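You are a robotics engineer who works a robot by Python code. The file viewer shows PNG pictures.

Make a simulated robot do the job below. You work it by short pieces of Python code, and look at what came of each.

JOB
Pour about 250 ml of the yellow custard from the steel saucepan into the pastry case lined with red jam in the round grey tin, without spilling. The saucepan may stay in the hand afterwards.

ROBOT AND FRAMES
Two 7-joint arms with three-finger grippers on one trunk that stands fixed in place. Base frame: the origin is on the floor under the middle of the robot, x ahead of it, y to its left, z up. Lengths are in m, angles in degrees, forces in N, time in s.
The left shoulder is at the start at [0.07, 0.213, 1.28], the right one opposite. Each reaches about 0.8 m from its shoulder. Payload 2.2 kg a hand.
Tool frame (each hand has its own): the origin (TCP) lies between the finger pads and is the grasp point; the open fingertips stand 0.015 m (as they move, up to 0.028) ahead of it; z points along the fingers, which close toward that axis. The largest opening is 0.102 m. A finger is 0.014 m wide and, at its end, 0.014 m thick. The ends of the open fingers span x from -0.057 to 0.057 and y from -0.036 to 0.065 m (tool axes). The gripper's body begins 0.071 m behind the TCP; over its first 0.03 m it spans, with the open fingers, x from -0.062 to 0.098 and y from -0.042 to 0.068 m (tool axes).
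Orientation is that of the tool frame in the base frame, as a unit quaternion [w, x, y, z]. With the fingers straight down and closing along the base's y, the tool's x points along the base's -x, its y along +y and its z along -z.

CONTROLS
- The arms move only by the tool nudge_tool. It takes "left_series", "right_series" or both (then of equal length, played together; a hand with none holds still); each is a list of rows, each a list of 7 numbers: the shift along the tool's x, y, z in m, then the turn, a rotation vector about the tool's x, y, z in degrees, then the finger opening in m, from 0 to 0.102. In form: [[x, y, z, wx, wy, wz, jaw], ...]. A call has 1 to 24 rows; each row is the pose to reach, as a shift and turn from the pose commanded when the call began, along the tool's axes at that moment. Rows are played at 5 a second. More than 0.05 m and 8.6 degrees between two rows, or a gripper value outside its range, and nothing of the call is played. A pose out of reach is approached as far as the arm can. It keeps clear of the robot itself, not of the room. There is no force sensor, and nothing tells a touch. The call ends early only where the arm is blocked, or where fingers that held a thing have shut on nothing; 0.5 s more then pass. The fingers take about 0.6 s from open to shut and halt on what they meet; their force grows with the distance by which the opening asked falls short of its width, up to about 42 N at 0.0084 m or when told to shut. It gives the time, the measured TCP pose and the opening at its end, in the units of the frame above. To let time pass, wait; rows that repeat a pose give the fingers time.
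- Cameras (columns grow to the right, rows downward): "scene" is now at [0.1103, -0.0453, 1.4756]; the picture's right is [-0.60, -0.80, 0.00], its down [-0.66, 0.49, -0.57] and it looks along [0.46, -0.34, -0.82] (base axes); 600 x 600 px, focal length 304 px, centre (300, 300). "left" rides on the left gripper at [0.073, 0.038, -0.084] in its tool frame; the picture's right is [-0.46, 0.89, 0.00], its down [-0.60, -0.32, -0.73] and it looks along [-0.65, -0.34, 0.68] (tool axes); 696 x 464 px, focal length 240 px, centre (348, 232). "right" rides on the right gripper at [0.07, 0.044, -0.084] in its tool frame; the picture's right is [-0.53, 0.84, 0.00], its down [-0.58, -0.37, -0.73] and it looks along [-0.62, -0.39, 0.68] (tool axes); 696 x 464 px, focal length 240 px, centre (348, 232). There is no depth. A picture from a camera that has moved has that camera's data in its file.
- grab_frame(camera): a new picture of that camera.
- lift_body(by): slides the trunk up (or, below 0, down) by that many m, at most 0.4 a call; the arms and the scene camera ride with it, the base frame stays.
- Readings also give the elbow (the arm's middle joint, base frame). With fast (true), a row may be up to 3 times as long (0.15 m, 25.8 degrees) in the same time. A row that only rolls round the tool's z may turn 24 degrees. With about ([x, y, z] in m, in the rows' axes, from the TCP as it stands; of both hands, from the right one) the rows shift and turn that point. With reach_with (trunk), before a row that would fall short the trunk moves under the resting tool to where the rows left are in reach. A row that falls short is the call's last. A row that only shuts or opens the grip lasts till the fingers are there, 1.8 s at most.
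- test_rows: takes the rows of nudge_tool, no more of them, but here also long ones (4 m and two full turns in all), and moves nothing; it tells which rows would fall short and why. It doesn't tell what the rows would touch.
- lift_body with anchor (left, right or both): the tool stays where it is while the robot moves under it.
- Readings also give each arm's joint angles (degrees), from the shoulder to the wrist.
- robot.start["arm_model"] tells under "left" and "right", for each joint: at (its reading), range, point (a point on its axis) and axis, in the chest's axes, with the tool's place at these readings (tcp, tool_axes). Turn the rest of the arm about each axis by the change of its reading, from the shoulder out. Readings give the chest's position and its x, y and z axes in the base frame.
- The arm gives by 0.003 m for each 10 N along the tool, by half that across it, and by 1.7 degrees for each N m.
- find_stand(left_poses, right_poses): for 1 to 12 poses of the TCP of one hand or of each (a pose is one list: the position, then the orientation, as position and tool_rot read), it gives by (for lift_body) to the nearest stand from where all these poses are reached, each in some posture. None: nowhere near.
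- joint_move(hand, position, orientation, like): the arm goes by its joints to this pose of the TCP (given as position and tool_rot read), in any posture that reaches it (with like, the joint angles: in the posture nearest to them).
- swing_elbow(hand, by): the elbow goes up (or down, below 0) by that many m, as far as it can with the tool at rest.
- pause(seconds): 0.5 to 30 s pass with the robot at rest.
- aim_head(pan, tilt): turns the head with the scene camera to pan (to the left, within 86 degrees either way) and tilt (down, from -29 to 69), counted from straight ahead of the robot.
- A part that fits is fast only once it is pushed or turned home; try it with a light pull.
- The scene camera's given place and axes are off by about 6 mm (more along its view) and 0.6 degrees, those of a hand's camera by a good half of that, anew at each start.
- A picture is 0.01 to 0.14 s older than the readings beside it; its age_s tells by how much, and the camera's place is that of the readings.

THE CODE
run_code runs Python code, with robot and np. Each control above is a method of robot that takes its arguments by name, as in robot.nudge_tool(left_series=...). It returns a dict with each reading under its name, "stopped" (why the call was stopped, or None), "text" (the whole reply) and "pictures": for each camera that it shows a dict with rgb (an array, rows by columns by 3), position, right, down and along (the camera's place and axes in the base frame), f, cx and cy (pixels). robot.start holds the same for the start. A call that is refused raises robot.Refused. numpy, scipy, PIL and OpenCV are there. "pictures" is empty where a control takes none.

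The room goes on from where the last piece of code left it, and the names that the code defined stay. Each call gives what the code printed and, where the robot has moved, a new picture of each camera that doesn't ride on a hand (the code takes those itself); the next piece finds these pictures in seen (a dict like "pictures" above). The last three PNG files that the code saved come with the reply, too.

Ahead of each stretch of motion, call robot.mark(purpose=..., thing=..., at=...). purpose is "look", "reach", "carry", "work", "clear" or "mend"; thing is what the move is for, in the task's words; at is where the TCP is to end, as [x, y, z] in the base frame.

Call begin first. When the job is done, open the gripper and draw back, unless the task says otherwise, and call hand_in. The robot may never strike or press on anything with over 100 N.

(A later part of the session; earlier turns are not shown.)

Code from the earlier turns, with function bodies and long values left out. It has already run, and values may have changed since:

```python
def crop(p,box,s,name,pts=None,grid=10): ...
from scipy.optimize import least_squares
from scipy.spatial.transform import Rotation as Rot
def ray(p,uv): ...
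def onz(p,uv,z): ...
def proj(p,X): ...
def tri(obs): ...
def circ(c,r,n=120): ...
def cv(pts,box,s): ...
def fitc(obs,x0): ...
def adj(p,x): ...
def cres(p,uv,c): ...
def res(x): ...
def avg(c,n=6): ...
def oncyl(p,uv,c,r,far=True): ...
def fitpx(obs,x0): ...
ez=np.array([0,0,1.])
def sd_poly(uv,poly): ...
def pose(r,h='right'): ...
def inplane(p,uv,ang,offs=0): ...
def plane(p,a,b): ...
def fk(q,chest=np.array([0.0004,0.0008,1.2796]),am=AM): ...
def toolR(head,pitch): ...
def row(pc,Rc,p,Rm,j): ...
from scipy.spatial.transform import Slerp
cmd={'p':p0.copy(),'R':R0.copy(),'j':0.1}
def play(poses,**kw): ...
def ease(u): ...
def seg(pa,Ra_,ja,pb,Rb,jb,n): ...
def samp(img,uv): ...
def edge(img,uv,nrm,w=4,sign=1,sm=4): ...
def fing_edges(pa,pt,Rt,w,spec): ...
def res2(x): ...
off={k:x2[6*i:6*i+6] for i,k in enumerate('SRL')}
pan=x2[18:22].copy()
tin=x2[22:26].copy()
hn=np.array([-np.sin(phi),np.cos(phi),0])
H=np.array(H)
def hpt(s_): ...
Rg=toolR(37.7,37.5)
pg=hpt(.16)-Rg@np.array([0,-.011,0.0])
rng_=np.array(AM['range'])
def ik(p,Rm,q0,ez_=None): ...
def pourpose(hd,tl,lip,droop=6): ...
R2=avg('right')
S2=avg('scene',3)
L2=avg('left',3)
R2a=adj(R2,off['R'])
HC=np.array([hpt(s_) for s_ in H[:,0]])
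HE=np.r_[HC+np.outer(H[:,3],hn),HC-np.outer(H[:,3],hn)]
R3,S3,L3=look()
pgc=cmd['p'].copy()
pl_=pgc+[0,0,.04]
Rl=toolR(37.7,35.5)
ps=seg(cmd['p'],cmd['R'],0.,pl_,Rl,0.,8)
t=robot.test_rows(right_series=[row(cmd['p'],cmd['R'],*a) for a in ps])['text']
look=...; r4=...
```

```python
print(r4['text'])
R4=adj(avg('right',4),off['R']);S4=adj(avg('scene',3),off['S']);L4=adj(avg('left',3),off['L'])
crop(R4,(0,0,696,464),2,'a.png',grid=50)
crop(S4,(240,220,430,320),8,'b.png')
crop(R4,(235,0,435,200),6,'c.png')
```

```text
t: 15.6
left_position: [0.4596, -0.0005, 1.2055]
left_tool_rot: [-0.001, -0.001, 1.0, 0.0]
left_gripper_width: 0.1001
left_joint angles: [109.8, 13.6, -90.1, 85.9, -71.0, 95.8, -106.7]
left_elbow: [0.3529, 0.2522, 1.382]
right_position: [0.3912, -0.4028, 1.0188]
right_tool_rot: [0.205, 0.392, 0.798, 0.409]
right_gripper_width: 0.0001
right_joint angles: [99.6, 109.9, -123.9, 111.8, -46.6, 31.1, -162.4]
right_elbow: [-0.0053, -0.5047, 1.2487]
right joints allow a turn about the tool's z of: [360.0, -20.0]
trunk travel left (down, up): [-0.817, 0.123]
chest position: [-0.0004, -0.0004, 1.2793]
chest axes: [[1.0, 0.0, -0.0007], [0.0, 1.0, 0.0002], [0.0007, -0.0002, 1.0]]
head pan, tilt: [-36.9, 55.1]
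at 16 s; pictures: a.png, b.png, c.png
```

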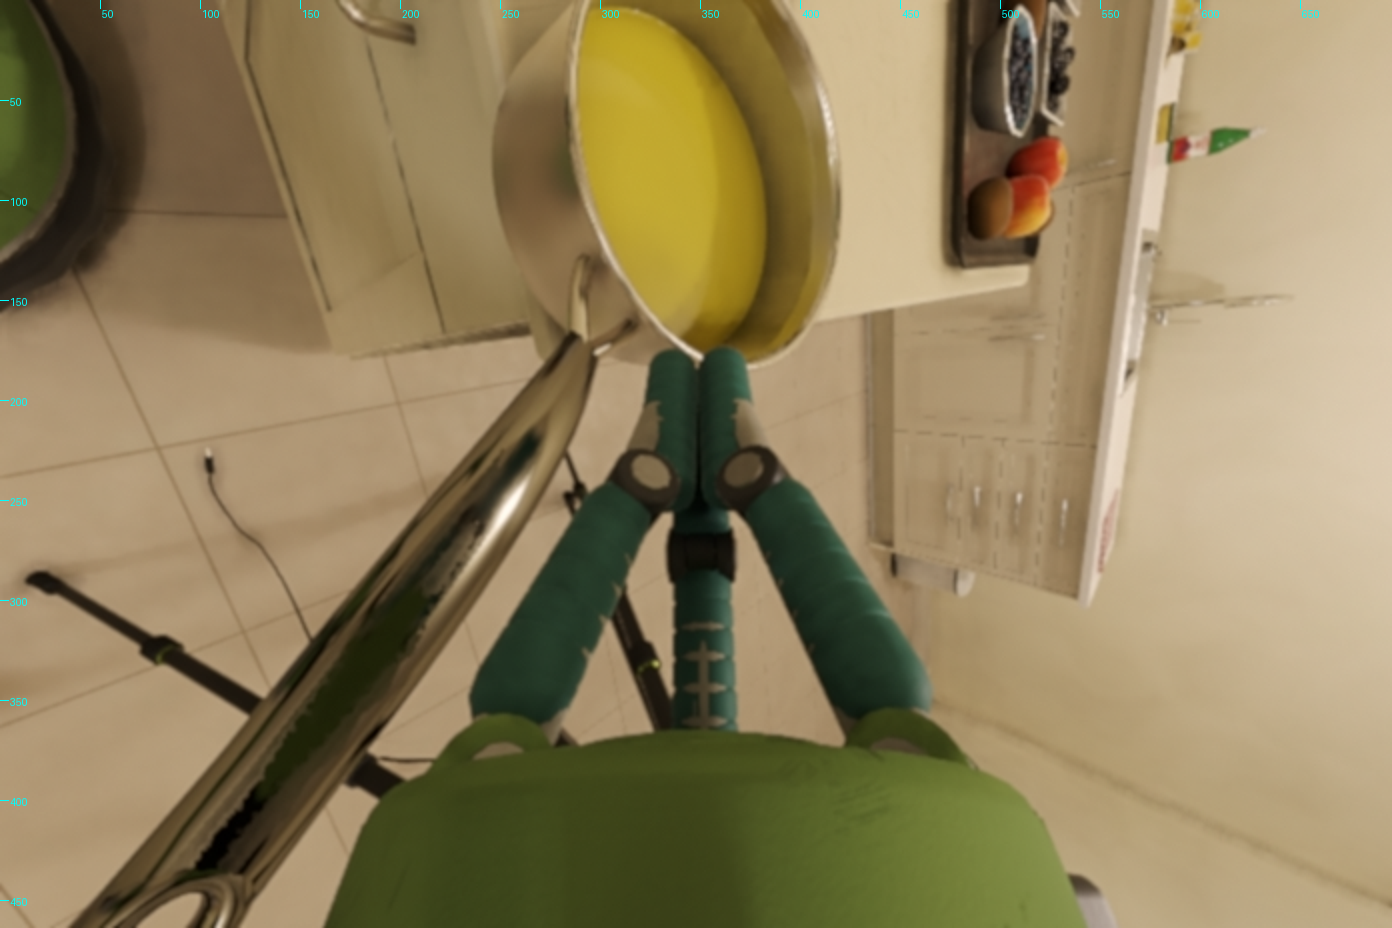

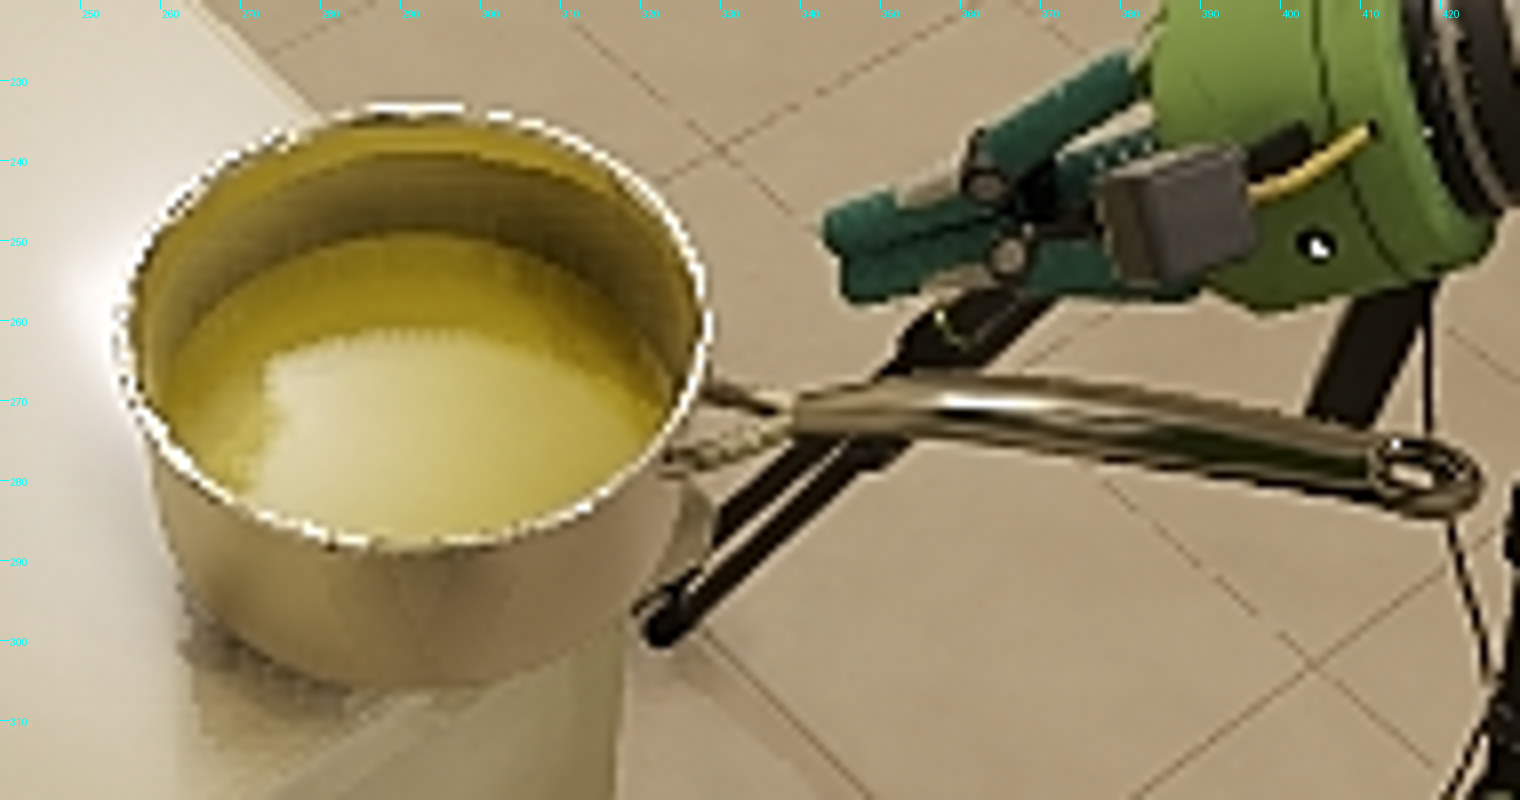

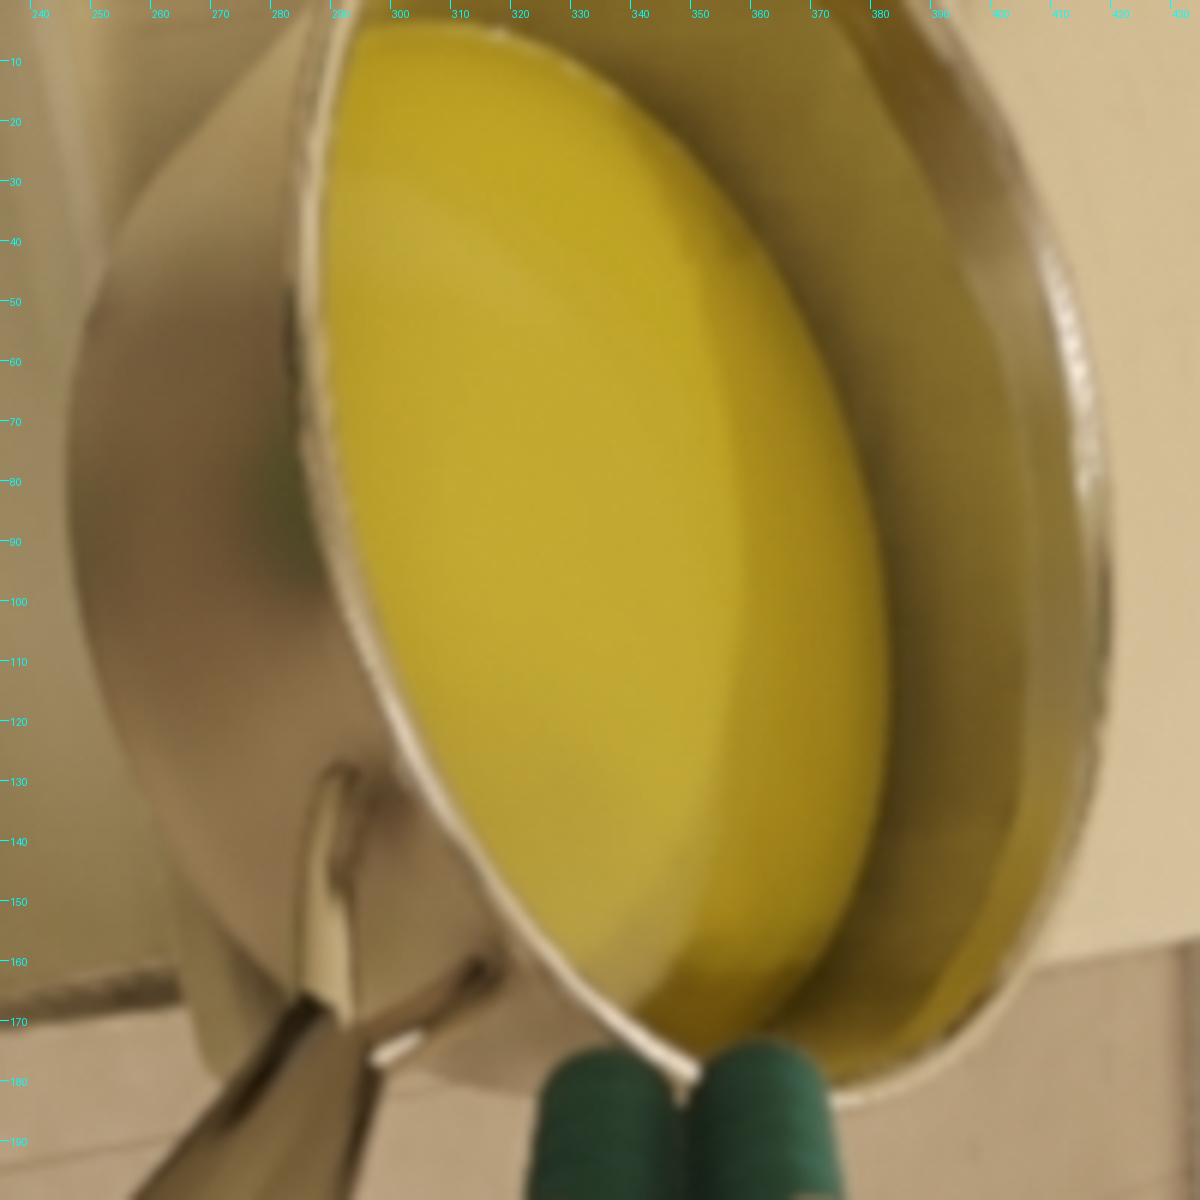

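```python
rimS4=cv([(420,106),(300,126),(205,175),(142,250),(121,335),(140,410),(190,472),(300,530),(410,548),(530,528),(620,485),(685,410),(708,325),(690,250),(620,170),(520,122)],(240,220),8)
rimR4=cv([(342,20),(316,140),(308,280),(326,480),(372,660),(440,810),(520,930),(600,1010),(680,1066),(860,1098),(960,1045),(1040,930),(1095,740),(1105,560),(1080,370),(1045,240),(950,60)],(235,0),6)
q=least_squares(lambda c:np.r_[cres(S4,rimS4,np.r_[c,pan[3]]),cres(R4,rimR4,np.r_[c,pan[3]])],pan[:3],x_scale=.01); print(q.x,q.fun.std())
q=least_squares(lambda c:np.r_[cres(S4,rimS4,np.r_[c,pan[2:]]),cres(R4,rimR4,np.r_[c,pan[2:]])],pan[:2],x_scale=.01); print(q.x,q.fun.std())
pan_start=pan.copy(); pan2=np.r_[q.x,pan[2:]]
hole=onz(S4,cv([(1423,476)],(240,220),8),.9884)[0]; print('hole',hole,np.degrees(np.arctan2(*(pan2[:2]-hole[:2])[::-1])),np.linalg.norm(hole[:2]-pan2[:2]))
for a,b,z in [((150,835),(300,835),.984),((300,662),(420,680),.979),((450,485),(530,520),.970)]:
    X=onz(R4,np.array([a,b])/2,z); m=X.mean(0); print(np.linalg.norm(m[:2]-pan2[:2]),np.degrees(np.arctan2(*(pan2[:2]-m[:2])[::-1])))
def sideR(hd,camang):
    h=np.radians(hd); f=np.array([np.cos(h),np.sin(h),0]); e=np.array([np.sin(h),-np.cos(h),0])
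    a=np.radians(camang-30); xx=np.cos(a)*f+np.sin(a)*ez
    return np.c_[xx,np.cross(e,xx),e]
def fdir(hd): return np.array([np.cos(np.radians(hd)),np.sin(np.radians(hd)),0])
def allik(p,Rm,n=60):
    rs=np.random.RandomState(0); sol=[]
    for i in range(n):
        q0=rs.uniform(rng_[:,0]+5,rng_[:,1]-5)
        def f(q):
            a,b,pts=fk(q); return np.r_[(a-p)*1000,np.degrees(Rot.from_matrix(Rm.T@b).as_rotvec())*5,(q-q0)*.002]
        s=least_squares(f,q0,bounds=(rng_[:,0],rng_[:,1]),max_nfev=40)
        if np.abs(s.fun[:6]).max()<1: sol.append(np.r_[s.x,fk(s.x)[2][3]*100])
    sol=np.array(sol); return sol[np.lexsort((sol[:,8],sol[:,5]>0))]
hd0=34.5
ph=np.r_[pan2[:2],0]-.18*fdir(hd0)+.99*ez
print(allik(ph,sideR(hd0,116),40).round(0))
```

```text
[ 0.4996 -0.3174  0.9481] 0.6520030509742437
[ 0.4992 -0.3174] 0.6763931197234528
hole [ 0.2704 -0.4698  0.9884] 33.65715216268017 0.27491481855627864
0.261084732946596 33.56053258172486
0.22753054522726382 33.95056016529668
0.17936870318542575 34.315945501271344
[[   3.   59.  -59.  122.  -50. -115.  -73.    9.  -46.  111.]
 [   3.   59.  -59.  122.  -50. -115.  -73.    9.  -46.  111.]
 [  -2.   58.  -53.  122.  -52. -112.  -75.    8.  -45.  110.]
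 [  -4.   57.  -51.  122.  -53. -111.  -76.    8.  -45.  110.]
 [ 170.  127.  138.  122.  -57. -107.  -79.    6.  -44.  108.]
 [ 170.  127.  138.  122.  -57. -107.  -79.    6.  -44.  108.]
 [ -13.   51.  -38.  122.  -59. -104.  -81.    5.  -44.  108.]
 [ -19.   45.  -29.  122.  -63.  -98.  -85.    2.  -42.  106.]
 [ -24.   36.  -19.  122.  -68.  -88.  -89.   -1.  -38.  104.]
 [ -29.   18.   -5.  122.  -76.  -69.  -95.   -4.  -30.  101.]
 [ -29.   16.   -4.  122.  -77.  -67.  -95.   -4.  -30.  101.]
 [ -24.  -18.   19.  122.  -93.  -30. -100.   -2.  -13.  100.]
 [ -22.  -23.   23.  122.  -96.  -25.  -99.   -1.  -10.  101.]
 [ -22.  -23.   23.  122.  -96.  -25.  -99.   -1.  -10.  101.]
 [ -22.  -23.   23.  122.  -96.  -25.  -99.   -1.  -10.  101.]
 [ -22.  -23.   23.  122.  -96.  -25.  -99.   -1.  -10.  101.]
 [ -22.  -23.   23.  122.  -96.  -25.  -99.   -1.  -10.  101.]
 [ 170.  127.  138.  122.  123.  107.  101.    6.  -44.  108.]
 [ 164.  132.  147.  122.  119.  101.   97.    3.  -43.  107.]
 [ -19.   45.  -28.  122.  117.   97.   95.    2.  -41.  106.]
 [ -24.   37.  -20.  122.  112.   89.   91.   -1.  -39.  104.]
 [ -26.   31.  -15.  122.  109.   83.   89.   -2.  -36.  103.]
 [ -26.  -12.   14.  122.   91.   37.   80.   -4.  -16.  100.]
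 [ -24.  -20.   20.  122.   86.   28.   81.   -2.  -12.  101.]]
at 16 s; pictures: none, as the robot has not moved
```

```python
hd0=33.9; f0=fdir(hd0); e0=np.array([f0[1],-f0[0],0])
zc=np.polyfit(H[:,0],H[:,2],4)
def hz_(s): return np.polyval(zc,s)
def hnorm(s):
    m=np.polyval(np.polyder(zc),s); return np.array([m,1])/np.hypot(m,1)   # in (f,up)
def hook(sA,sB,gap=0.,b=.0058):
    A=np.array([-sA,hz_(sA)])-hnorm(sA)*(b+.007+gap); B=np.array([-sB,hz_(sB)])+hnorm(sB)*(b+.007+gap)
    D=np.linalg.norm(A-B); u=(A-B)/D; n=np.array([-u[1],u[0]]); r=D/np.sqrt(3); c=(A+B)/2+n*r/2
    ang=np.degrees(np.arctan2(n[1],n[0]))+60
    return np.r_[pan2[:2],0]+c[0]*f0+c[1]*ez,ang,2*(r-.0083),D
for a in [(.15,.22,0),(.15,.215,0),(.155,.225,0),(.14,.23,.008),(.145,.225,.009)]: print(a,hook(*a))
ph,angh,wh,_=hook(.15,.22); ph=ph-.003*e0
pi_,angi,wi,_=hook(.142,.228,.009); pi_=pi_-.003*e0
q4=np.array(r4['right_joint angles'])
def obstacles():
    Hs=np.arange(.09,.295,.01); Hh=np.array([np.r_[pan2[:2],0]-s*f0+np.interp(s,H[:,0],H[:,2])*ez for s in Hs])
    return Hh,np.r_[circ(pan2,.085,24),circ(pan2[:3]-[0,0,.07],.083,24)]
Hh,Pp=obstacles()
def body(q):
    p,Rm,pts=fk(q); B=[(p+Rm@np.array([0,0,z]),.065) for z in (0,-.04)]+[(p+Rm@np.array([0,0,z]),.055) for z in (-.09,-.13,-.17,-.21)]+[(p+Rm@np.array([.08,.05,-.095]),.025)]
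    B+=[(pts[3]+(pts[5]-pts[3])*u,.06) for u in np.linspace(0,1,7)]
    return p,Rm,pts,B
def clear(q):
    p,Rm,pts,B=body(q)
    return min(np.linalg.norm(Hh-c,axis=1).min()-r-.013 for c,r in B),min(np.linalg.norm(Pp-c,axis=1).min()-r for c,r in B)
for dz,back in [(0,.06),(.08,.07)]:
    qa,el=ik(pi_-back*e0+dz*ez,sideR(hd0,angi),np.array([-19,45,-29,122,-63,-98,-85.])); print('pre',qa.round(0),el)
    for u in np.linspace(0,1,11):
        q=q4+(qa-q4)*u; p,Rm,pts=fk(q); print(round(u,1),p.round(3),Rm[:,2].round(2),pts[5].round(2),pts[3].round(2),np.round(clear(q),3))
Rh=sideR(hd0,angh); lip_h=Rh.T@(pan2[:3]+.085*f0-ph)
for hd in [60,75,90]:
    q,el=ik(ph,Rh,np.array([-19,45,-29,122,-63,-98,-85.])); last=(ph,Rh); print('hd',hd,q.round(0))
    W=[(ph+.08*ez,sideR(hd0,angh+8))]+[(np.r_[tin[:2],z]-sideR(hd,angh-tl)@lip_h,sideR(hd,angh-tl+5)) for tl,z in [(0,1.02),(30,.99),(45,.98),(0,1.03)]]
    for p,Rm in W:
        for a,b,_ in seg(*last,0,p,Rm,0,6): q,el=ik(a,b,q)
        last=(p,Rm); print(p.round(3),q.round(0),el.round(2),'cam',(p+Rm@[.08,.05,-.093]).round(3),'wrist',(p-.21*Rm[:,2]).round(2))
```

```text
(0.15, 0.22, 0) (array([ 0.3539, -0.4151,  0.9925]), np.float64(118.81480678823274), np.float64(0.06995377551561044), np.float64(0.07495776838997419))
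(0.15, 0.215, 0) (array([ 0.3558, -0.4138,  0.9908]), np.float64(117.14944521920407), np.float64(0.06461200777927449), np.float64(0.07033166182919116))
(0.155, 0.225, 0) (array([ 0.3497, -0.4179,  0.9937]), np.float64(119.56005926001112), np.float64(0.06983547202224523), np.float64(0.07485531455936348))
(0.14, 0.23, 0.008) (array([ 0.3574, -0.4127,  0.996 ]), np.float64(113.33712895939486), np.float64(0.09737831059607198), np.float64(0.0987081124566314))
(0.145, 0.225, 0.009) (array([ 0.3575, -0.4126,  0.9938]), np.float64(109.86769101945572), np.float64(0.08814758215729976), np.float64(0.09071406713321918))
pre [ -19.   38.  -37.  126.  -73. -104.  -96.] [ 0.0126 -0.3835  1.0363]
0.0 [ 0.39  -0.403  1.018] [ 0.65  0.49 -0.58] [ 0.25 -0.51  1.14] [-0.01 -0.5   1.25] [-0.025  0.023]
0.1 [ 0.43  -0.398  1.023] [ 0.71  0.41 -0.57] [ 0.28 -0.48  1.15] [ 0.03 -0.51  1.27] [-0.002  0.012]
0.2 [ 0.468 -0.37   1.027] [ 0.78  0.37 -0.51] [ 0.3  -0.45  1.14] [ 0.07 -0.52  1.27] [0.009 0.017]
0.3 [ 0.497 -0.328  1.031] [ 0.84  0.38 -0.4 ] [ 0.32 -0.41  1.12] [ 0.1  -0.51  1.26] [0.027 0.041]
0.4 [ 0.514 -0.283  1.036] [ 0.89  0.38 -0.25] [ 0.32 -0.36  1.09] [ 0.13 -0.51  1.23] [0.05  0.035]
0.5 [ 0.518 -0.248  1.043] [ 0.94  0.33 -0.1 ] [ 0.32 -0.32  1.06] [ 0.15 -0.49  1.2 ] [0.064 0.03 ]
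0.6 [ 0.511 -0.232  1.05 ] [0.98 0.21 0.04] [ 0.3  -0.28  1.04] [ 0.15 -0.48  1.16] [0.079 0.035]
0.7 [ 0.493 -0.24   1.051] [0.99 0.   0.13] [ 0.28 -0.24  1.02] [ 0.13 -0.46  1.12] [0.083 0.032]
0.8 [ 0.46  -0.271  1.041] [ 0.95 -0.28  0.14] [ 0.26 -0.21  1.01] [ 0.1  -0.44  1.08] [0.058 0.023]
0.9 [ 0.405 -0.315  1.02 ] [ 0.81 -0.57  0.09] [ 0.23 -0.19  1.  ] [ 0.06 -0.41  1.05] [0.01  0.007]
1.0 [ 0.323 -0.36   0.995] [ 0.56 -0.83  0.  ] [ 0.2  -0.18  1.  ] [ 0.01 -0.38  1.04] [-0.011  0.042]
pre [ -17.   39.  -35.  142.  -75. -108. -113.] [ 0.0208 -0.3882  1.0378]
0.0 [ 0.39  -0.403  1.018] [ 0.65  0.49 -0.58] [ 0.25 -0.51  1.14] [-0.01 -0.5   1.25] [-0.025  0.023]
0.1 [ 0.43  -0.386  1.028] [ 0.71  0.42 -0.56] [ 0.28 -0.48  1.15] [ 0.03 -0.51  1.27] [0.    0.015]
0.2 [ 0.465 -0.347  1.038] [ 0.77  0.41 -0.48] [ 0.3  -0.44  1.14] [ 0.07 -0.52  1.27] [0.019 0.033]
0.3 [ 0.489 -0.295  1.05 ] [ 0.83  0.44 -0.35] [ 0.31 -0.39  1.13] [ 0.1  -0.51  1.26] [0.05  0.053]
0.4 [ 0.499 -0.243  1.066] [ 0.87  0.45 -0.19] [ 0.31 -0.34  1.11] [ 0.13 -0.51  1.24] [0.084 0.053]
0.5 [ 0.498 -0.205  1.087] [ 0.91  0.41 -0.01] [ 0.3  -0.29  1.09] [ 0.15 -0.5   1.2 ] [0.101 0.075]
0.6 [ 0.488 -0.191  1.108] [0.95 0.28 0.15] [ 0.29 -0.25  1.08] [ 0.15 -0.48  1.16] [0.105 0.094]
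0.7 [ 0.47  -0.206  1.122] [0.97 0.05 0.24] [ 0.26 -0.22  1.07] [ 0.14 -0.46  1.12] [0.099 0.104]
0.8 [ 0.441 -0.246  1.121] [ 0.94 -0.25  0.24] [ 0.24 -0.19  1.07] [ 0.11 -0.44  1.08] [0.105 0.103]
0.9 [ 0.392 -0.3    1.103] [ 0.81 -0.57  0.15] [ 0.22 -0.18  1.07] [ 0.07 -0.41  1.05] [0.091 0.092]
1.0 [ 0.317 -0.352  1.075] [ 0.56 -0.83  0.  ] [ 0.2  -0.17  1.08] [ 0.02 -0.39  1.04] [0.046 0.097]
hd 60 [-18.  43. -29. 122. -64. -98. -84.]
[ 0.352 -0.413  1.073] [ -18.   47.  -23.  138.  -59. -102.  -89.] [ 0.03 -0.43  1.07] cam [ 0.251 -0.368  1.146] wrist [ 0.24 -0.24  1.07]
[ 0.481 -0.255  1.064] [   6.   33.  -42.  125.  -59.  -83. -101.] [ 0.12 -0.36  1.02] cam [ 0.372 -0.256  1.14 ] wrist [ 0.3  -0.15  1.06]
[ 0.509 -0.206  1.158] [  25.   25.  -47.  129.  -52.  -95. -148.] [ 0.21 -0.32  1.03] cam [ 0.424 -0.168  1.252] wrist [ 0.33 -0.1   1.16]
[ 0.534 -0.162  1.195] [  36.   17.  -51.  122.  -50. -101. -167.] [ 0.26 -0.28  1.05] cam [ 0.461 -0.103  1.288] wrist [ 0.35 -0.06  1.19]
[ 0.481 -0.255  1.074] [   7.   33.  -42.  127.  -58.  -84. -102.] [ 0.12 -0.36  1.02] cam [ 0.372 -0.256  1.15 ] wrist [ 0.3  -0.15  1.07]
hd 75 [-18.  43. -29. 122. -64. -98. -84.]
[ 0.352 -0.413  1.073] [ -18.   47.  -23.  138.  -59. -102.  -89.] [ 0.03 -0.43  1.07] cam [ 0.251 -0.368  1.146] wrist [ 0.24 -0.24  1.07]
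[ 0.543 -0.282  1.064] [  9.  45. -36. 119. -46. -61. -92.] [ 0.13 -0.41  1.06] cam [ 0.439 -0.311  1.14 ] wrist [ 0.34 -0.23  1.06]
[ 0.558 -0.227  1.158] [  29.   41.  -45.  127.  -32.  -77. -137.] [ 0.2  -0.4   1.08] cam [ 0.465 -0.212  1.252] wrist [ 0.35 -0.17  1.16]
[ 0.571 -0.178  1.195] [  40.   33.  -52.  125.  -30.  -86. -157.] [ 0.26 -0.36  1.09] cam [ 0.485 -0.14   1.288] wrist [ 0.37 -0.12  1.19]
[ 0.543 -0.282  1.074] [ 10.  46. -36. 121. -44. -62. -94.] [ 0.13 -0.42  1.06] cam [ 0.439 -0.311  1.15 ] wrist [ 0.34 -0.23  1.07]
hd 90 [-18.  43. -29. 122. -64. -98. -84.]
[ 0.352 -0.413  1.073] [ -18.   47.  -23.  138.  -59. -102.  -89.] [ 0.03 -0.43  1.07] cam [ 0.251 -0.368  1.146] wrist [ 0.24 -0.24  1.07]
[ 0.61  -0.291  1.064] [ 17.  49. -36. 105. -42. -34. -85.] [ 0.15 -0.43  1.09] cam [ 0.517 -0.347  1.14 ] wrist [ 0.4  -0.29  1.06]
[ 0.61  -0.235  1.158] [  38.   53.  -50.  118.  -22.  -53. -126.] [ 0.21 -0.44  1.13] cam [ 0.517 -0.244  1.252] wrist [ 0.4  -0.23  1.16]
[ 0.61  -0.184  1.195] [  48.   47.  -57.  121.  -17.  -64. -146.] [ 0.25 -0.42  1.14] cam [ 0.517 -0.169  1.288] wrist [ 0.4  -0.18  1.19]
[ 0.61  -0.291  1.074] [ 17.  50. -35. 106. -39. -35. -88.] [ 0.15 -0.43  1.09] cam [ 0.517 -0.347  1.15 ] wrist [ 0.4  -0.29  1.07]
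at 16 s; pictures: none, as the robot has not moved
```

```python
Ri=sideR(hd0,angi); ppre2=pi_-.055*e0
def T(W): return robot.test_rows(right_series=[row(cmd['p'],cmd['R'],p,Rm,.09) for p,Rm in W])['text']
tail=[(ppre2,Ri),(pi_,Ri),(ph+.08*ez,sideR(hd0,angh+8))]+[(np.r_[tin[:2],z]-sideR(82,angh-tl)@lip_h,sideR(82,angh-tl+5)) for tl,z in [(0,1.02),(45,.98)]]
print(1,T([(ppre2+.08*ez,Ri)]+tail))
qa,el=ik(ppre2+.05*ez,Ri,np.array([-19,45,-29,122,-63,-98,-85.]))
W=[fk(q4+(qa-q4)*u)[:2] for u in np.linspace(.1,1,10)]
print(2,T(W+tail))
def devi(qs,qe):
    Pq=np.array([fk(qs+(qe-qs)*u)[0] for u in np.linspace(0,1,21)]); a,b=Pq[0],Pq[-1]
    lin=a+np.linspace(0,1,21)[:,None]*(b-a)
    return np.linalg.norm(Pq-lin,axis=1).max().round(3),(Pq[:,2].min()-min(a[2],b[2])).round(3),np.min([clear(qs+(qe-qs)*u) for u in np.linspace(0,1,21)],0).round(3)
for ps_,hs_,pt_,rl in [((.39,-.40,1.10),37.7,35,0),((.43,-.36,1.11),30,30,25),((.46,-.34,1.11),25,20,35),((.47,-.33,1.12),20,10,40)]:
    Rs=toolR(hs_,pt_)@Rot.from_euler('z',rl,degrees=True).as_matrix(); q=q4.copy()
    for a,b,_ in seg(cmd['p'],cmd['R'],0,np.array(ps_),Rs,0,6): q,el=ik(a,b,q)
    print(ps_,q.round(0))
    for pe,he in [(ppre2+.1*ez,hd0),(np.array([.39,-.32,1.09]),55),(np.array([.43,-.30,1.10]),70)]:
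        qe,el=ik(pe,sideR(he,angi),np.array([-12,42,-32,130,-63,-80,-90.])); print('   ',pe,he,qe.round(0),devi(q,qe))
```

```text
1 right hand would fall short: row 1, 2, 3, 4, 5, 6 (row 1: joint 2, 3 at its end (1 is at the shoulder); short by 0.061 m and 89.0 degrees; another posture of the arm reaches the last pose; with reach_with the robot looks for a place from which the rows are in reach)
2 every row is in reach
(0.39, -0.4, 1.1) [  96.  114. -105.  118.  -53.   41. -146.]
    [ 0.3253 -0.3644  1.0951] 33.9 [ -19.   37.  -28.  145.  -73. -103. -117.] (np.float64(0.261), np.float64(0.0), array([0.054, 0.095]))
    [ 0.39 -0.32  1.09] 55 [ -13.   45.  -32.  143.  -62.  -89. -111.] (np.float64(0.207), np.float64(0.0), array([0.054, 0.078]))
    [ 0.43 -0.3   1.1 ] 70 [ -10.   55.  -31.  143.  -51.  -77. -105.] (np.float64(0.166), np.float64(0.0), array([0.054, 0.087]))
(0.43, -0.36, 1.11) [  81.  108.  -96.  125.  -64.   20. -102.]
    [ 0.3253 -0.3644  1.0951] 33.9 [ -19.   37.  -28.  145.  -73. -103. -117.] (np.float64(0.232), np.float64(0.0), array([0.056, 0.096]))
    [ 0.39 -0.32  1.09] 55 [ -13.   45.  -32.  143.  -62.  -89. -111.] (np.float64(0.187), np.float64(0.0), array([0.07 , 0.078]))
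    [ 0.43 -0.3   1.1 ] 70 [ -10.   55.  -31.  143.  -51.  -77. -105.] (np.float64(0.151), np.float64(0.0), array([0.08 , 0.087]))
(0.46, -0.34, 1.11) [  75.  102.  -98.  127.  -33.   -1. -123.]
    [ 0.3253 -0.3644  1.0951] 33.9 [ -19.   37.  -28.  145.  -73. -103. -117.] (np.float64(0.186), np.float64(0.0), array([0.056, 0.101]))
    [ 0.39 -0.32  1.09] 55 [ -13.   45.  -32.  143.  -62.  -89. -111.] (np.float64(0.144), np.float64(0.0), array([0.07 , 0.078]))
    [ 0.43 -0.3   1.1 ] 70 [ -10.   55.  -31.  143.  -51.  -77. -105.] (np.float64(0.111), np.float64(0.0), array([0.085, 0.087]))
(0.47, -0.33, 1.12) [ 124.  108. -145.  129.  -21.   -7. -139.]
    [ 0.3253 -0.3644  1.0951] 33.9 [ -19.   37.  -28.  145.  -73. -103. -117.] (np.float64(0.2), np.float64(0.0), array([0.056, 0.105]))
    [ 0.39 -0.32  1.09] 55 [ -13.   45.  -32.  143.  -62.  -89. -111.] (np.float64(0.151), np.float64(0.0), array([0.07 , 0.078]))
    [ 0.43 -0.3   1.1 ] 70 [ -10.   55.  -31.  143.  -51.  -77. -105.] (np.float64(0.111), np.float64(0.0), array([0.085, 0.087]))
at 16 s; pictures: scene
```

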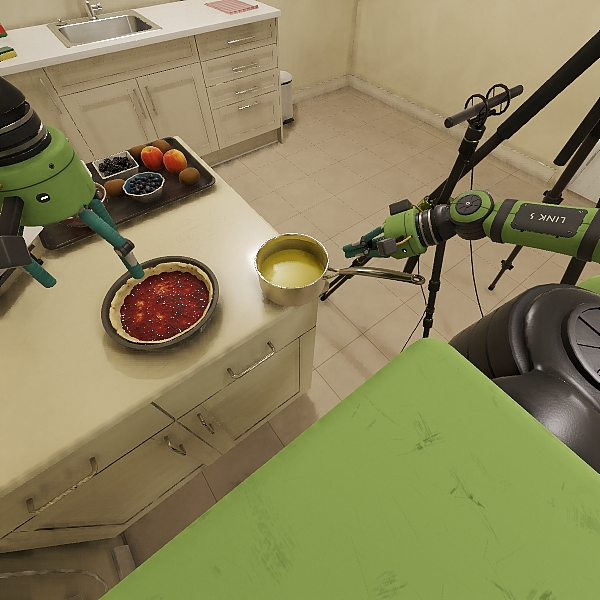

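```python
qa,el=ik(ppre2,Ri,np.array([-19,45,-29,122,-63,-98,-85.]))
def arc(k,n=20,up=.045):
    U=np.linspace(0,1,201); Pq=[];Rq=[]
    pa,Ra_,_=fk(q4); dRa=Rot.from_matrix(cmd['R']@Ra_.T).as_rotvec()
    for u in U:
        p,Rm,_=fk(q4+(qa-q4)*u); p=p+(1-u)*(cmd['p']-pa); Rm=(Rot.from_rotvec(dRa*(1-u))*Rot.from_matrix(Rm)).as_matrix()
        Pq.append(k*p+(1-k)*(cmd['p']+(ppre2-cmd['p'])*u)+up*np.sin(np.pi*u)*ez);Rq.append(Rm)
    Pq=np.array(Pq);Rr=Rot.from_matrix(Rq)
    d=np.maximum(np.linalg.norm(np.diff(Pq,axis=0),axis=1)/.05,np.degrees((Rr[:-1].inv()*Rr[1:]).magnitude())/8.6); cs=np.r_[0,np.cumsum(d)]
    v=np.minimum(1,np.minimum(np.arange(1,n+1),np.arange(n,0,-1))/3.); tt=np.cumsum(v)/v.sum()*cs[-1]
    uu=np.clip(np.interp(tt,cs,U),0,1); sl=Slerp(U,Rr)
    out=[(np.array([np.interp(u,U,Pq[:,i]) for i in range(3)]),sl(u).as_matrix(),float(wi*np.clip((u-.3)/.4,0,1))) for u in uu]
    out[-1]=(ppre2.copy(),Ri.copy(),float(wi))
    return out,cs[-1]/v.sum()
def handpts(p,Rm,w):
    B=[]
    for a in (90,210,330):
        u=np.array([np.cos(np.radians(a)),np.sin(np.radians(a)),0]); r=w/2+.008
        B+=[(u*r+[0,0,z],.008) for z in (.02,0,-.02)]+[(u*(r+.008)+[0,0,-.032],.011),(u*(r+.04)/2+[0,0,-.053],.01)]
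    B+=[(np.array([0,0,z]),.05) for z in (-.095,-.13,-.17,-.21)]+[(np.array([.08,.05,-.095]),.025)]
    return [(p+Rm@c,r) for c,r in B]
def clr(p,Rm,w):
    B=handpts(p,Rm,w); return min(np.linalg.norm(Hh-c,axis=1).min()-r-.013 for c,r in B),min(np.linalg.norm(Pp-c,axis=1).min()-r for c,r in B)
for k in [1,.8,.6,.4]:
    A_,m=arc(k,n=21,up=.06); print(k,round(m,2),np.min([clr(*a) for a in A_],0).round(3),T([a[:2] for a in A_]+tail[2:]))
```

```text
1 0.95 [0.014 0.019] right hand would fall short: row 5, 6, 7, 8, 9, 10, 11, 12, 13, 14, 15, 16, 17, 18, 19, 20, 21, 22, 23, 24 (row 5: joint 3, 5 at its end (1 is at the shoulder); short by 0.02 m and 4.0 degrees; another posture of the arm reaches the last pose; with reach_with the robot looks for a place from which the rows are in reach)
0.8 0.93 [0.014 0.019] every row is in reach
0.6 0.92 [0.014 0.025] every row is in reach
0.4 0.92 [0.014 0.031] every row is in reach
at 16 s; pictures: scene
```

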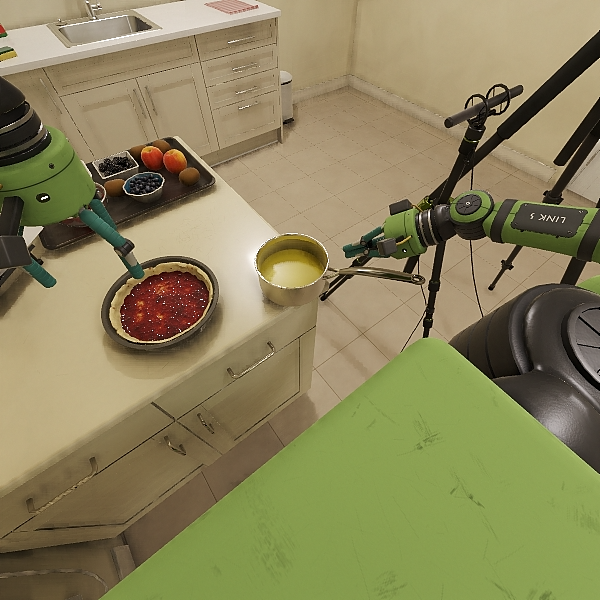

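```python
ppre2=pi_-.062*e0
qa,el=ik(ppre2,Ri,qa)
for k,up in [(.3,.07),(.4,.07),(.5,.07),(.6,.07),(.3,.09),(.4,.09),(.5,.09),(.6,.09),(.4,.08),(.5,.08)]:
    A_,m=arc(k,n=22,up=up); print(k,up,round(m,2),np.min([clr(*a) for a in A_],0).round(3),T([a[:2] for a in A_]+tail[3:])[:60])
A_,m=arc(.4,n=22,up=.08)
for a in A_: print(a[0].round(3),a[1][:,2].round(2),round(a[2],3),np.round(clr(*a),3),'wrist',(a[0]-.2135*a[1][:,2]).round(2),np.linalg.norm(a[0]-.2135*a[1][:,2]-[.07,-.213,1.28]).round(2))
```

```text
0.3 0.07 0.87 [0.02 0.04] right hand would fall short: row 8, 9, 10, 11, 12, 13, 14, 1
0.4 0.07 0.87 [0.021 0.035] every row is in reach
0.5 0.07 0.87 [0.021 0.03 ] every row is in reach
0.6 0.07 0.88 [0.021 0.028] every row is in reach
0.3 0.09 0.87 [0.021 0.044] right hand would fall short: row 9, 10, 11, 12, 13, 14, 15, 
0.4 0.09 0.87 [0.021 0.039] every row is in reach
0.5 0.09 0.88 [0.021 0.035] every row is in reach
0.6 0.09 0.88 [0.021 0.032] every row is in reach
0.4 0.08 0.87 [0.021 0.037] every row is in reach
0.5 0.08 0.87 [0.021 0.033] every row is in reach
[ 0.395 -0.404  1.028] [ 0.67  0.46 -0.59] 0.0 [0.033 0.066] wrist [ 0.25 -0.5   1.15] 0.36
[ 0.405 -0.397  1.049] [ 0.72  0.4  -0.57] 0.0 [0.057 0.081] wrist [ 0.25 -0.48  1.17] 0.34
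[ 0.417 -0.379  1.074] [ 0.8   0.38 -0.47] 0.0 [0.079 0.104] wrist [ 0.25 -0.46  1.17] 0.32
[ 0.422 -0.362  1.087] [ 0.85  0.38 -0.37] 0.005 [0.085 0.119] wrist [ 0.24 -0.44  1.17] 0.31
[ 0.423 -0.348  1.095] [ 0.88  0.38 -0.28] 0.02 [0.087 0.125] wrist [ 0.24 -0.43  1.15] 0.3
[ 0.423 -0.338  1.099] [ 0.91  0.37 -0.19] 0.033 [0.087 0.126] wrist [ 0.23 -0.42  1.14] 0.29
[ 0.421 -0.33   1.101] [ 0.93  0.34 -0.12] 0.044 [0.086 0.122] wrist [ 0.22 -0.4   1.13] 0.29
[ 0.419 -0.324  1.101] [ 0.95  0.3  -0.05] 0.055 [0.085 0.114] wrist [ 0.22 -0.39  1.11] 0.28
[ 0.416 -0.32   1.1  ] [0.97 0.25 0.01] 0.065 [0.082 0.104] wrist [ 0.21 -0.37  1.1 ] 0.28
[ 0.412 -0.318  1.097] [0.98 0.18 0.06] 0.075 [0.074 0.094] wrist [ 0.2  -0.36  1.08] 0.28
[ 0.408 -0.318  1.093] [0.99 0.11 0.1 ] 0.084 [0.067 0.084] wrist [ 0.2  -0.34  1.07] 0.27
[ 0.403 -0.319  1.088] [0.99 0.02 0.12] 0.092 [0.061 0.074] wrist [ 0.19 -0.32  1.06] 0.27
[ 0.398 -0.321  1.081] [ 0.99 -0.07  0.14] 0.094 [0.059 0.068] wrist [ 0.19 -0.31  1.05] 0.27
[ 0.392 -0.324  1.073] [ 0.97 -0.17  0.15] 0.094 [0.056 0.063] wrist [ 0.18 -0.29  1.04] 0.27
[ 0.385 -0.328  1.063] [ 0.95 -0.27  0.14] 0.094 [0.048 0.055] wrist [ 0.18 -0.27  1.03] 0.28
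[ 0.377 -0.333  1.053] [ 0.92 -0.38  0.13] 0.094 [0.04  0.046] wrist [ 0.18 -0.25  1.03] 0.28
[ 0.368 -0.338  1.042] [ 0.87 -0.48  0.11] 0.094 [0.032 0.039] wrist [ 0.18 -0.24  1.02] 0.29
[ 0.358 -0.344  1.031] [ 0.81 -0.58  0.08] 0.094 [0.026 0.037] wrist [ 0.18 -0.22  1.01] 0.29
[ 0.347 -0.349  1.019] [ 0.74 -0.67  0.06] 0.094 [0.021 0.04 ] wrist [ 0.19 -0.21  1.01] 0.3
[ 0.335 -0.354  1.007] [ 0.66 -0.75  0.03] 0.094 [0.022 0.05 ] wrist [ 0.19 -0.19  1.  ] 0.31
[ 0.326 -0.357  0.999] [ 0.59 -0.81  0.01] 0.094 [0.026 0.059] wrist [ 0.2  -0.18  1.  ] 0.31
[ 0.321 -0.359  0.995] [ 0.56 -0.83  0.  ] 0.094 [0.029 0.064] wrist [ 0.2  -0.18  1.  ] 0.32
at 16 s; pictures: scene
```

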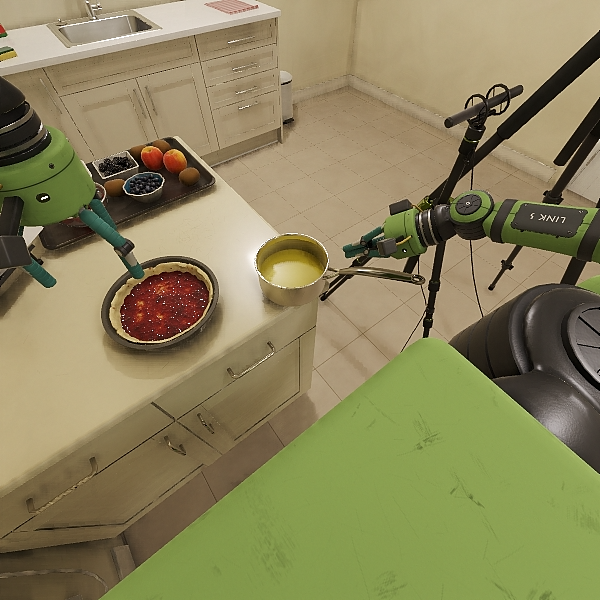

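```python
A_,m=arc(.58,n=22,up=.08)
t=T([a[:2] for a in A_]+tail[3:]); print(t)
if 'every row' in t:
    robot.mark(purpose='mend',thing='steel saucepan (handle)',at=[float(v) for v in ph])
    r5=play(A_)
    R5=adj(avg('right',3),off['R']);S5=adj(avg('scene',2),off['S']);L5=adj(avg('left',1),off['L'])
    HC=np.array([np.r_[pan2[:2],0]-s*f0+z*ez for s,z in H[:,[0,2]]]); HE=np.r_[HC+np.outer(H[:,3],e0),HC-np.outer(H[:,3],e0)]
    crop(R5,(0,0,696,464),2,'a.png',grid=50,pts=[('red',proj(R5,circ(pan2,pan[3]))),('blue',proj(R5,circ(pan2[:3]-[0,0,.047],.079))),('cyan',proj(R5,HE))])
    crop(S5,(220,210,480,420),5,'b.png')
```

```text
every row is in reach
t 20.4 stopped None pos [ 0.32   -0.3585  0.9945] err [-0.0014  0.0001 -0.0006] rot err [-0.26 -0.01 -0.19] w 0.0928 [-9.2, 44.8, -49.7, 125.8, -68.0, -114.9, -92.2] [0.0508, -0.4114, 1.048] [-0.0005, 0.0, 1.2805]
at 20 s; pictures: scene, a.png, b.png
```

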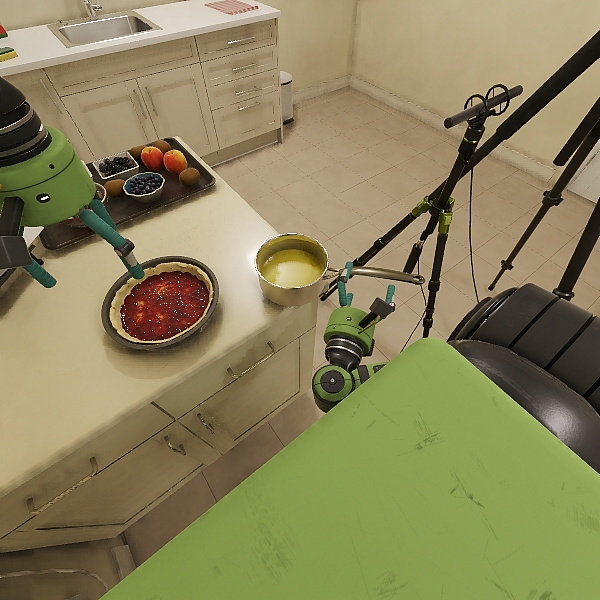

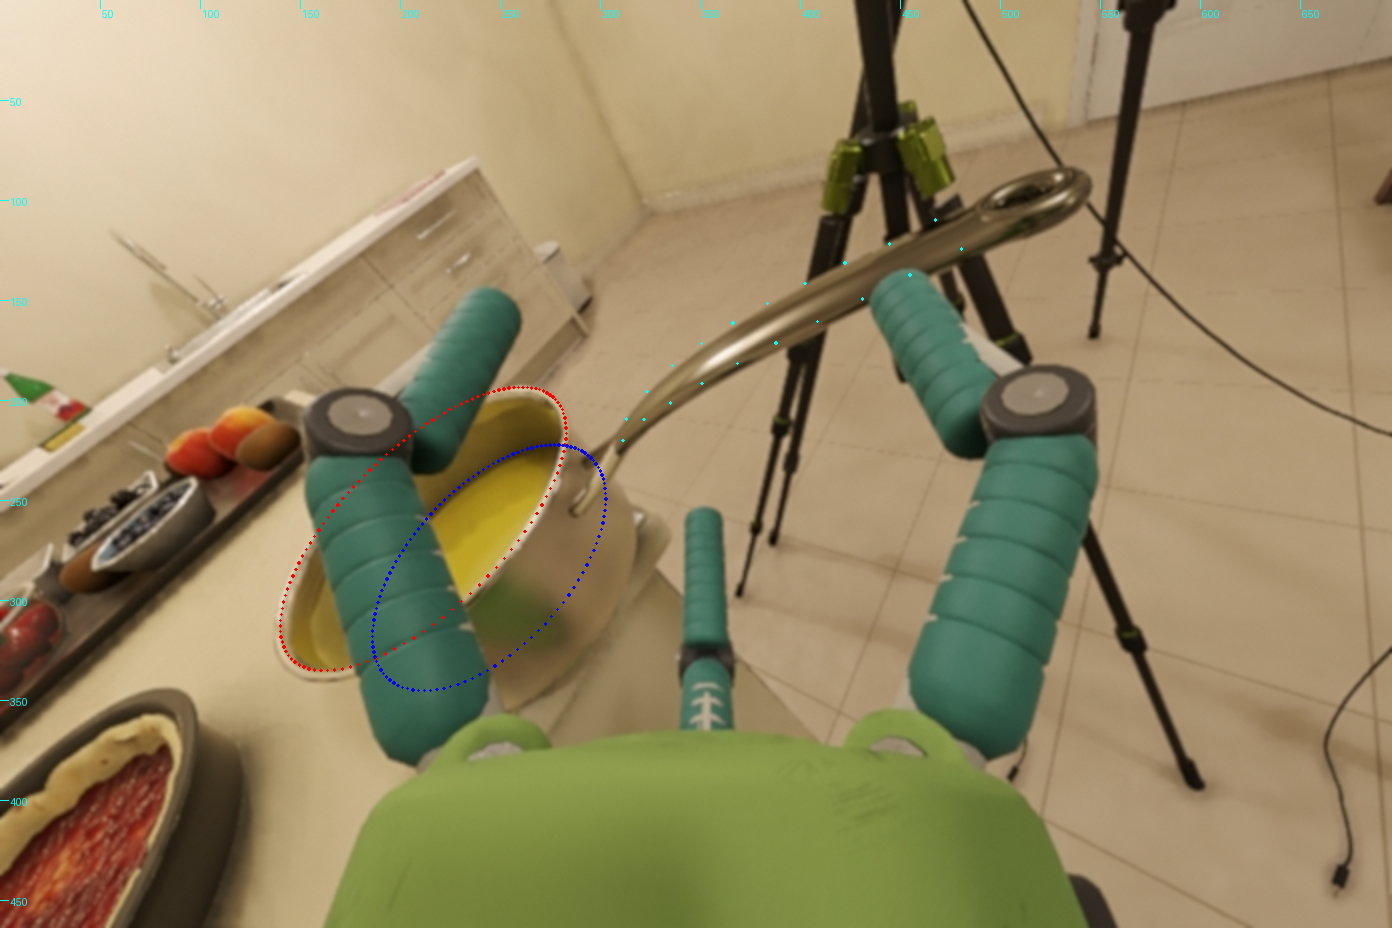

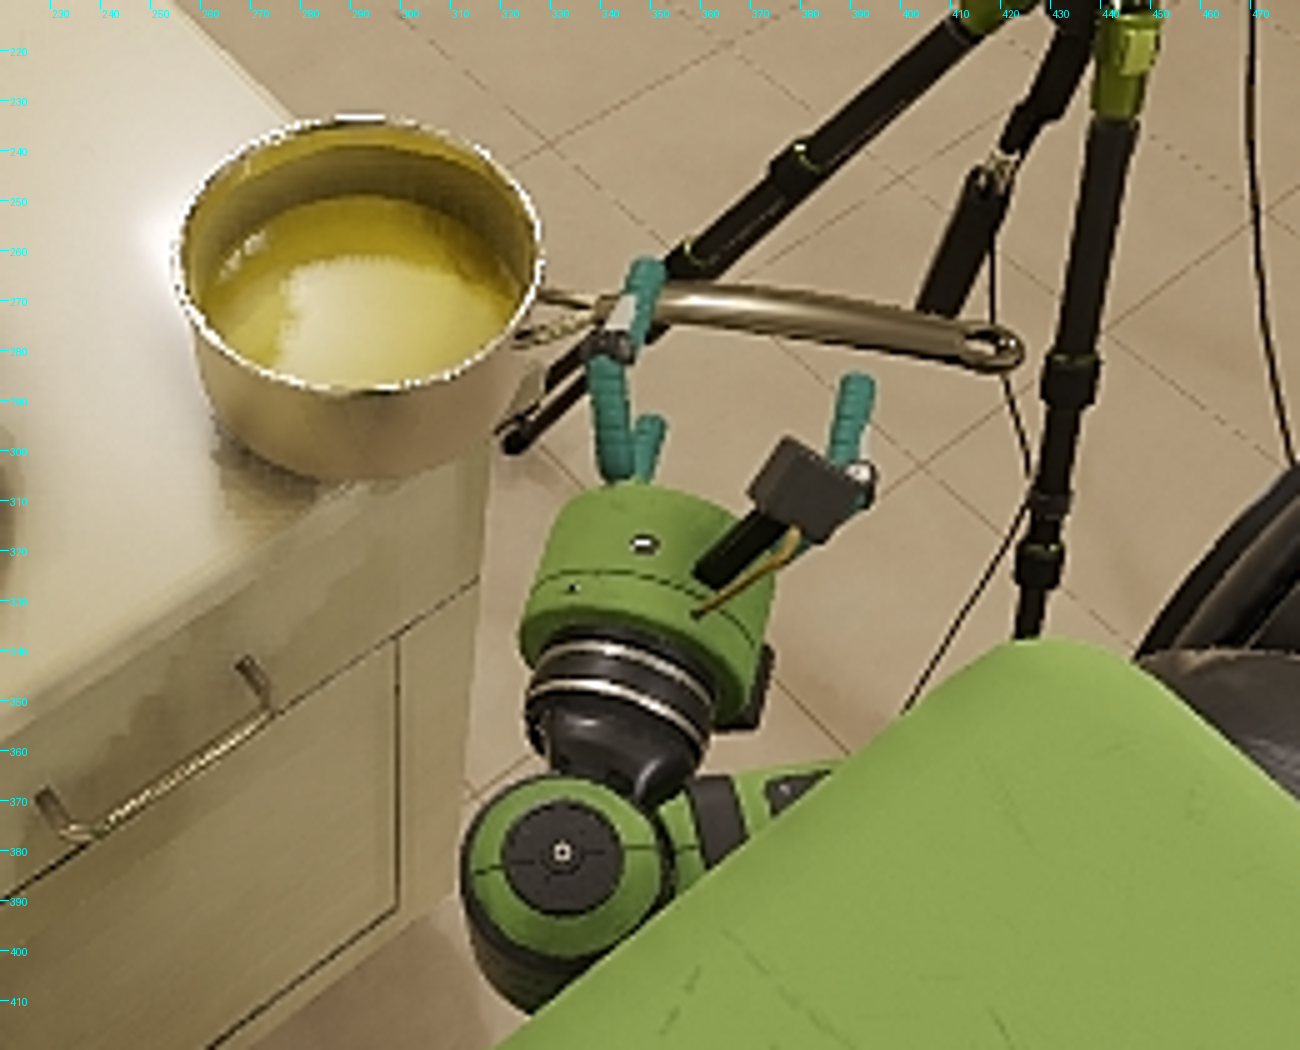

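```python
ph,angh,wh,Dh=hook(.15,.22); ph=ph-.0005*ez; Rh=sideR(hd0,angh)
pi2=hook(.142,.228,.009)[0]-.0005*ez
ps=seg(cmd['p'],cmd['R'],wi,pi2,Ri,wi,6)+seg(pi2,Ri,wi,ph,Rh,wh,5)
t=robot.test_rows(right_series=[row(cmd['p'],cmd['R'],*a) for a in ps])['text']; print(t)
if 'every row' in t:
    robot.mark(purpose='reach',thing='steel saucepan (handle)',at=[float(v) for v in ph])
    r6=play(ps)
    R6,S6,L6=look()
    crop(R6,(0,0,696,464),2,'a.png',grid=50,pts=[('red',proj(R6,circ(pan2,pan[3]))),('cyan',proj(R6,HE))])
    crop(S6,(240,200,440,350),6,'b.png')
    crop(L6,(0,80,280,260),4,'c.png')
```

```text
every row is in reach
t 23.3 stopped None pos [ 0.3523 -0.4145  0.9917] err [-0.0016  0.0006 -0.0003] rot err [-0.11  0.02  0.28] w 0.067 [-18.7, 42.5, -28.0, 121.8, -64.4, -97.2, -83.6] [0.0211, -0.4087, 1.0521] [-0.0006, -0.0001, 1.2803]
at 23 s; pictures: scene, a.png, b.png, c.png
```

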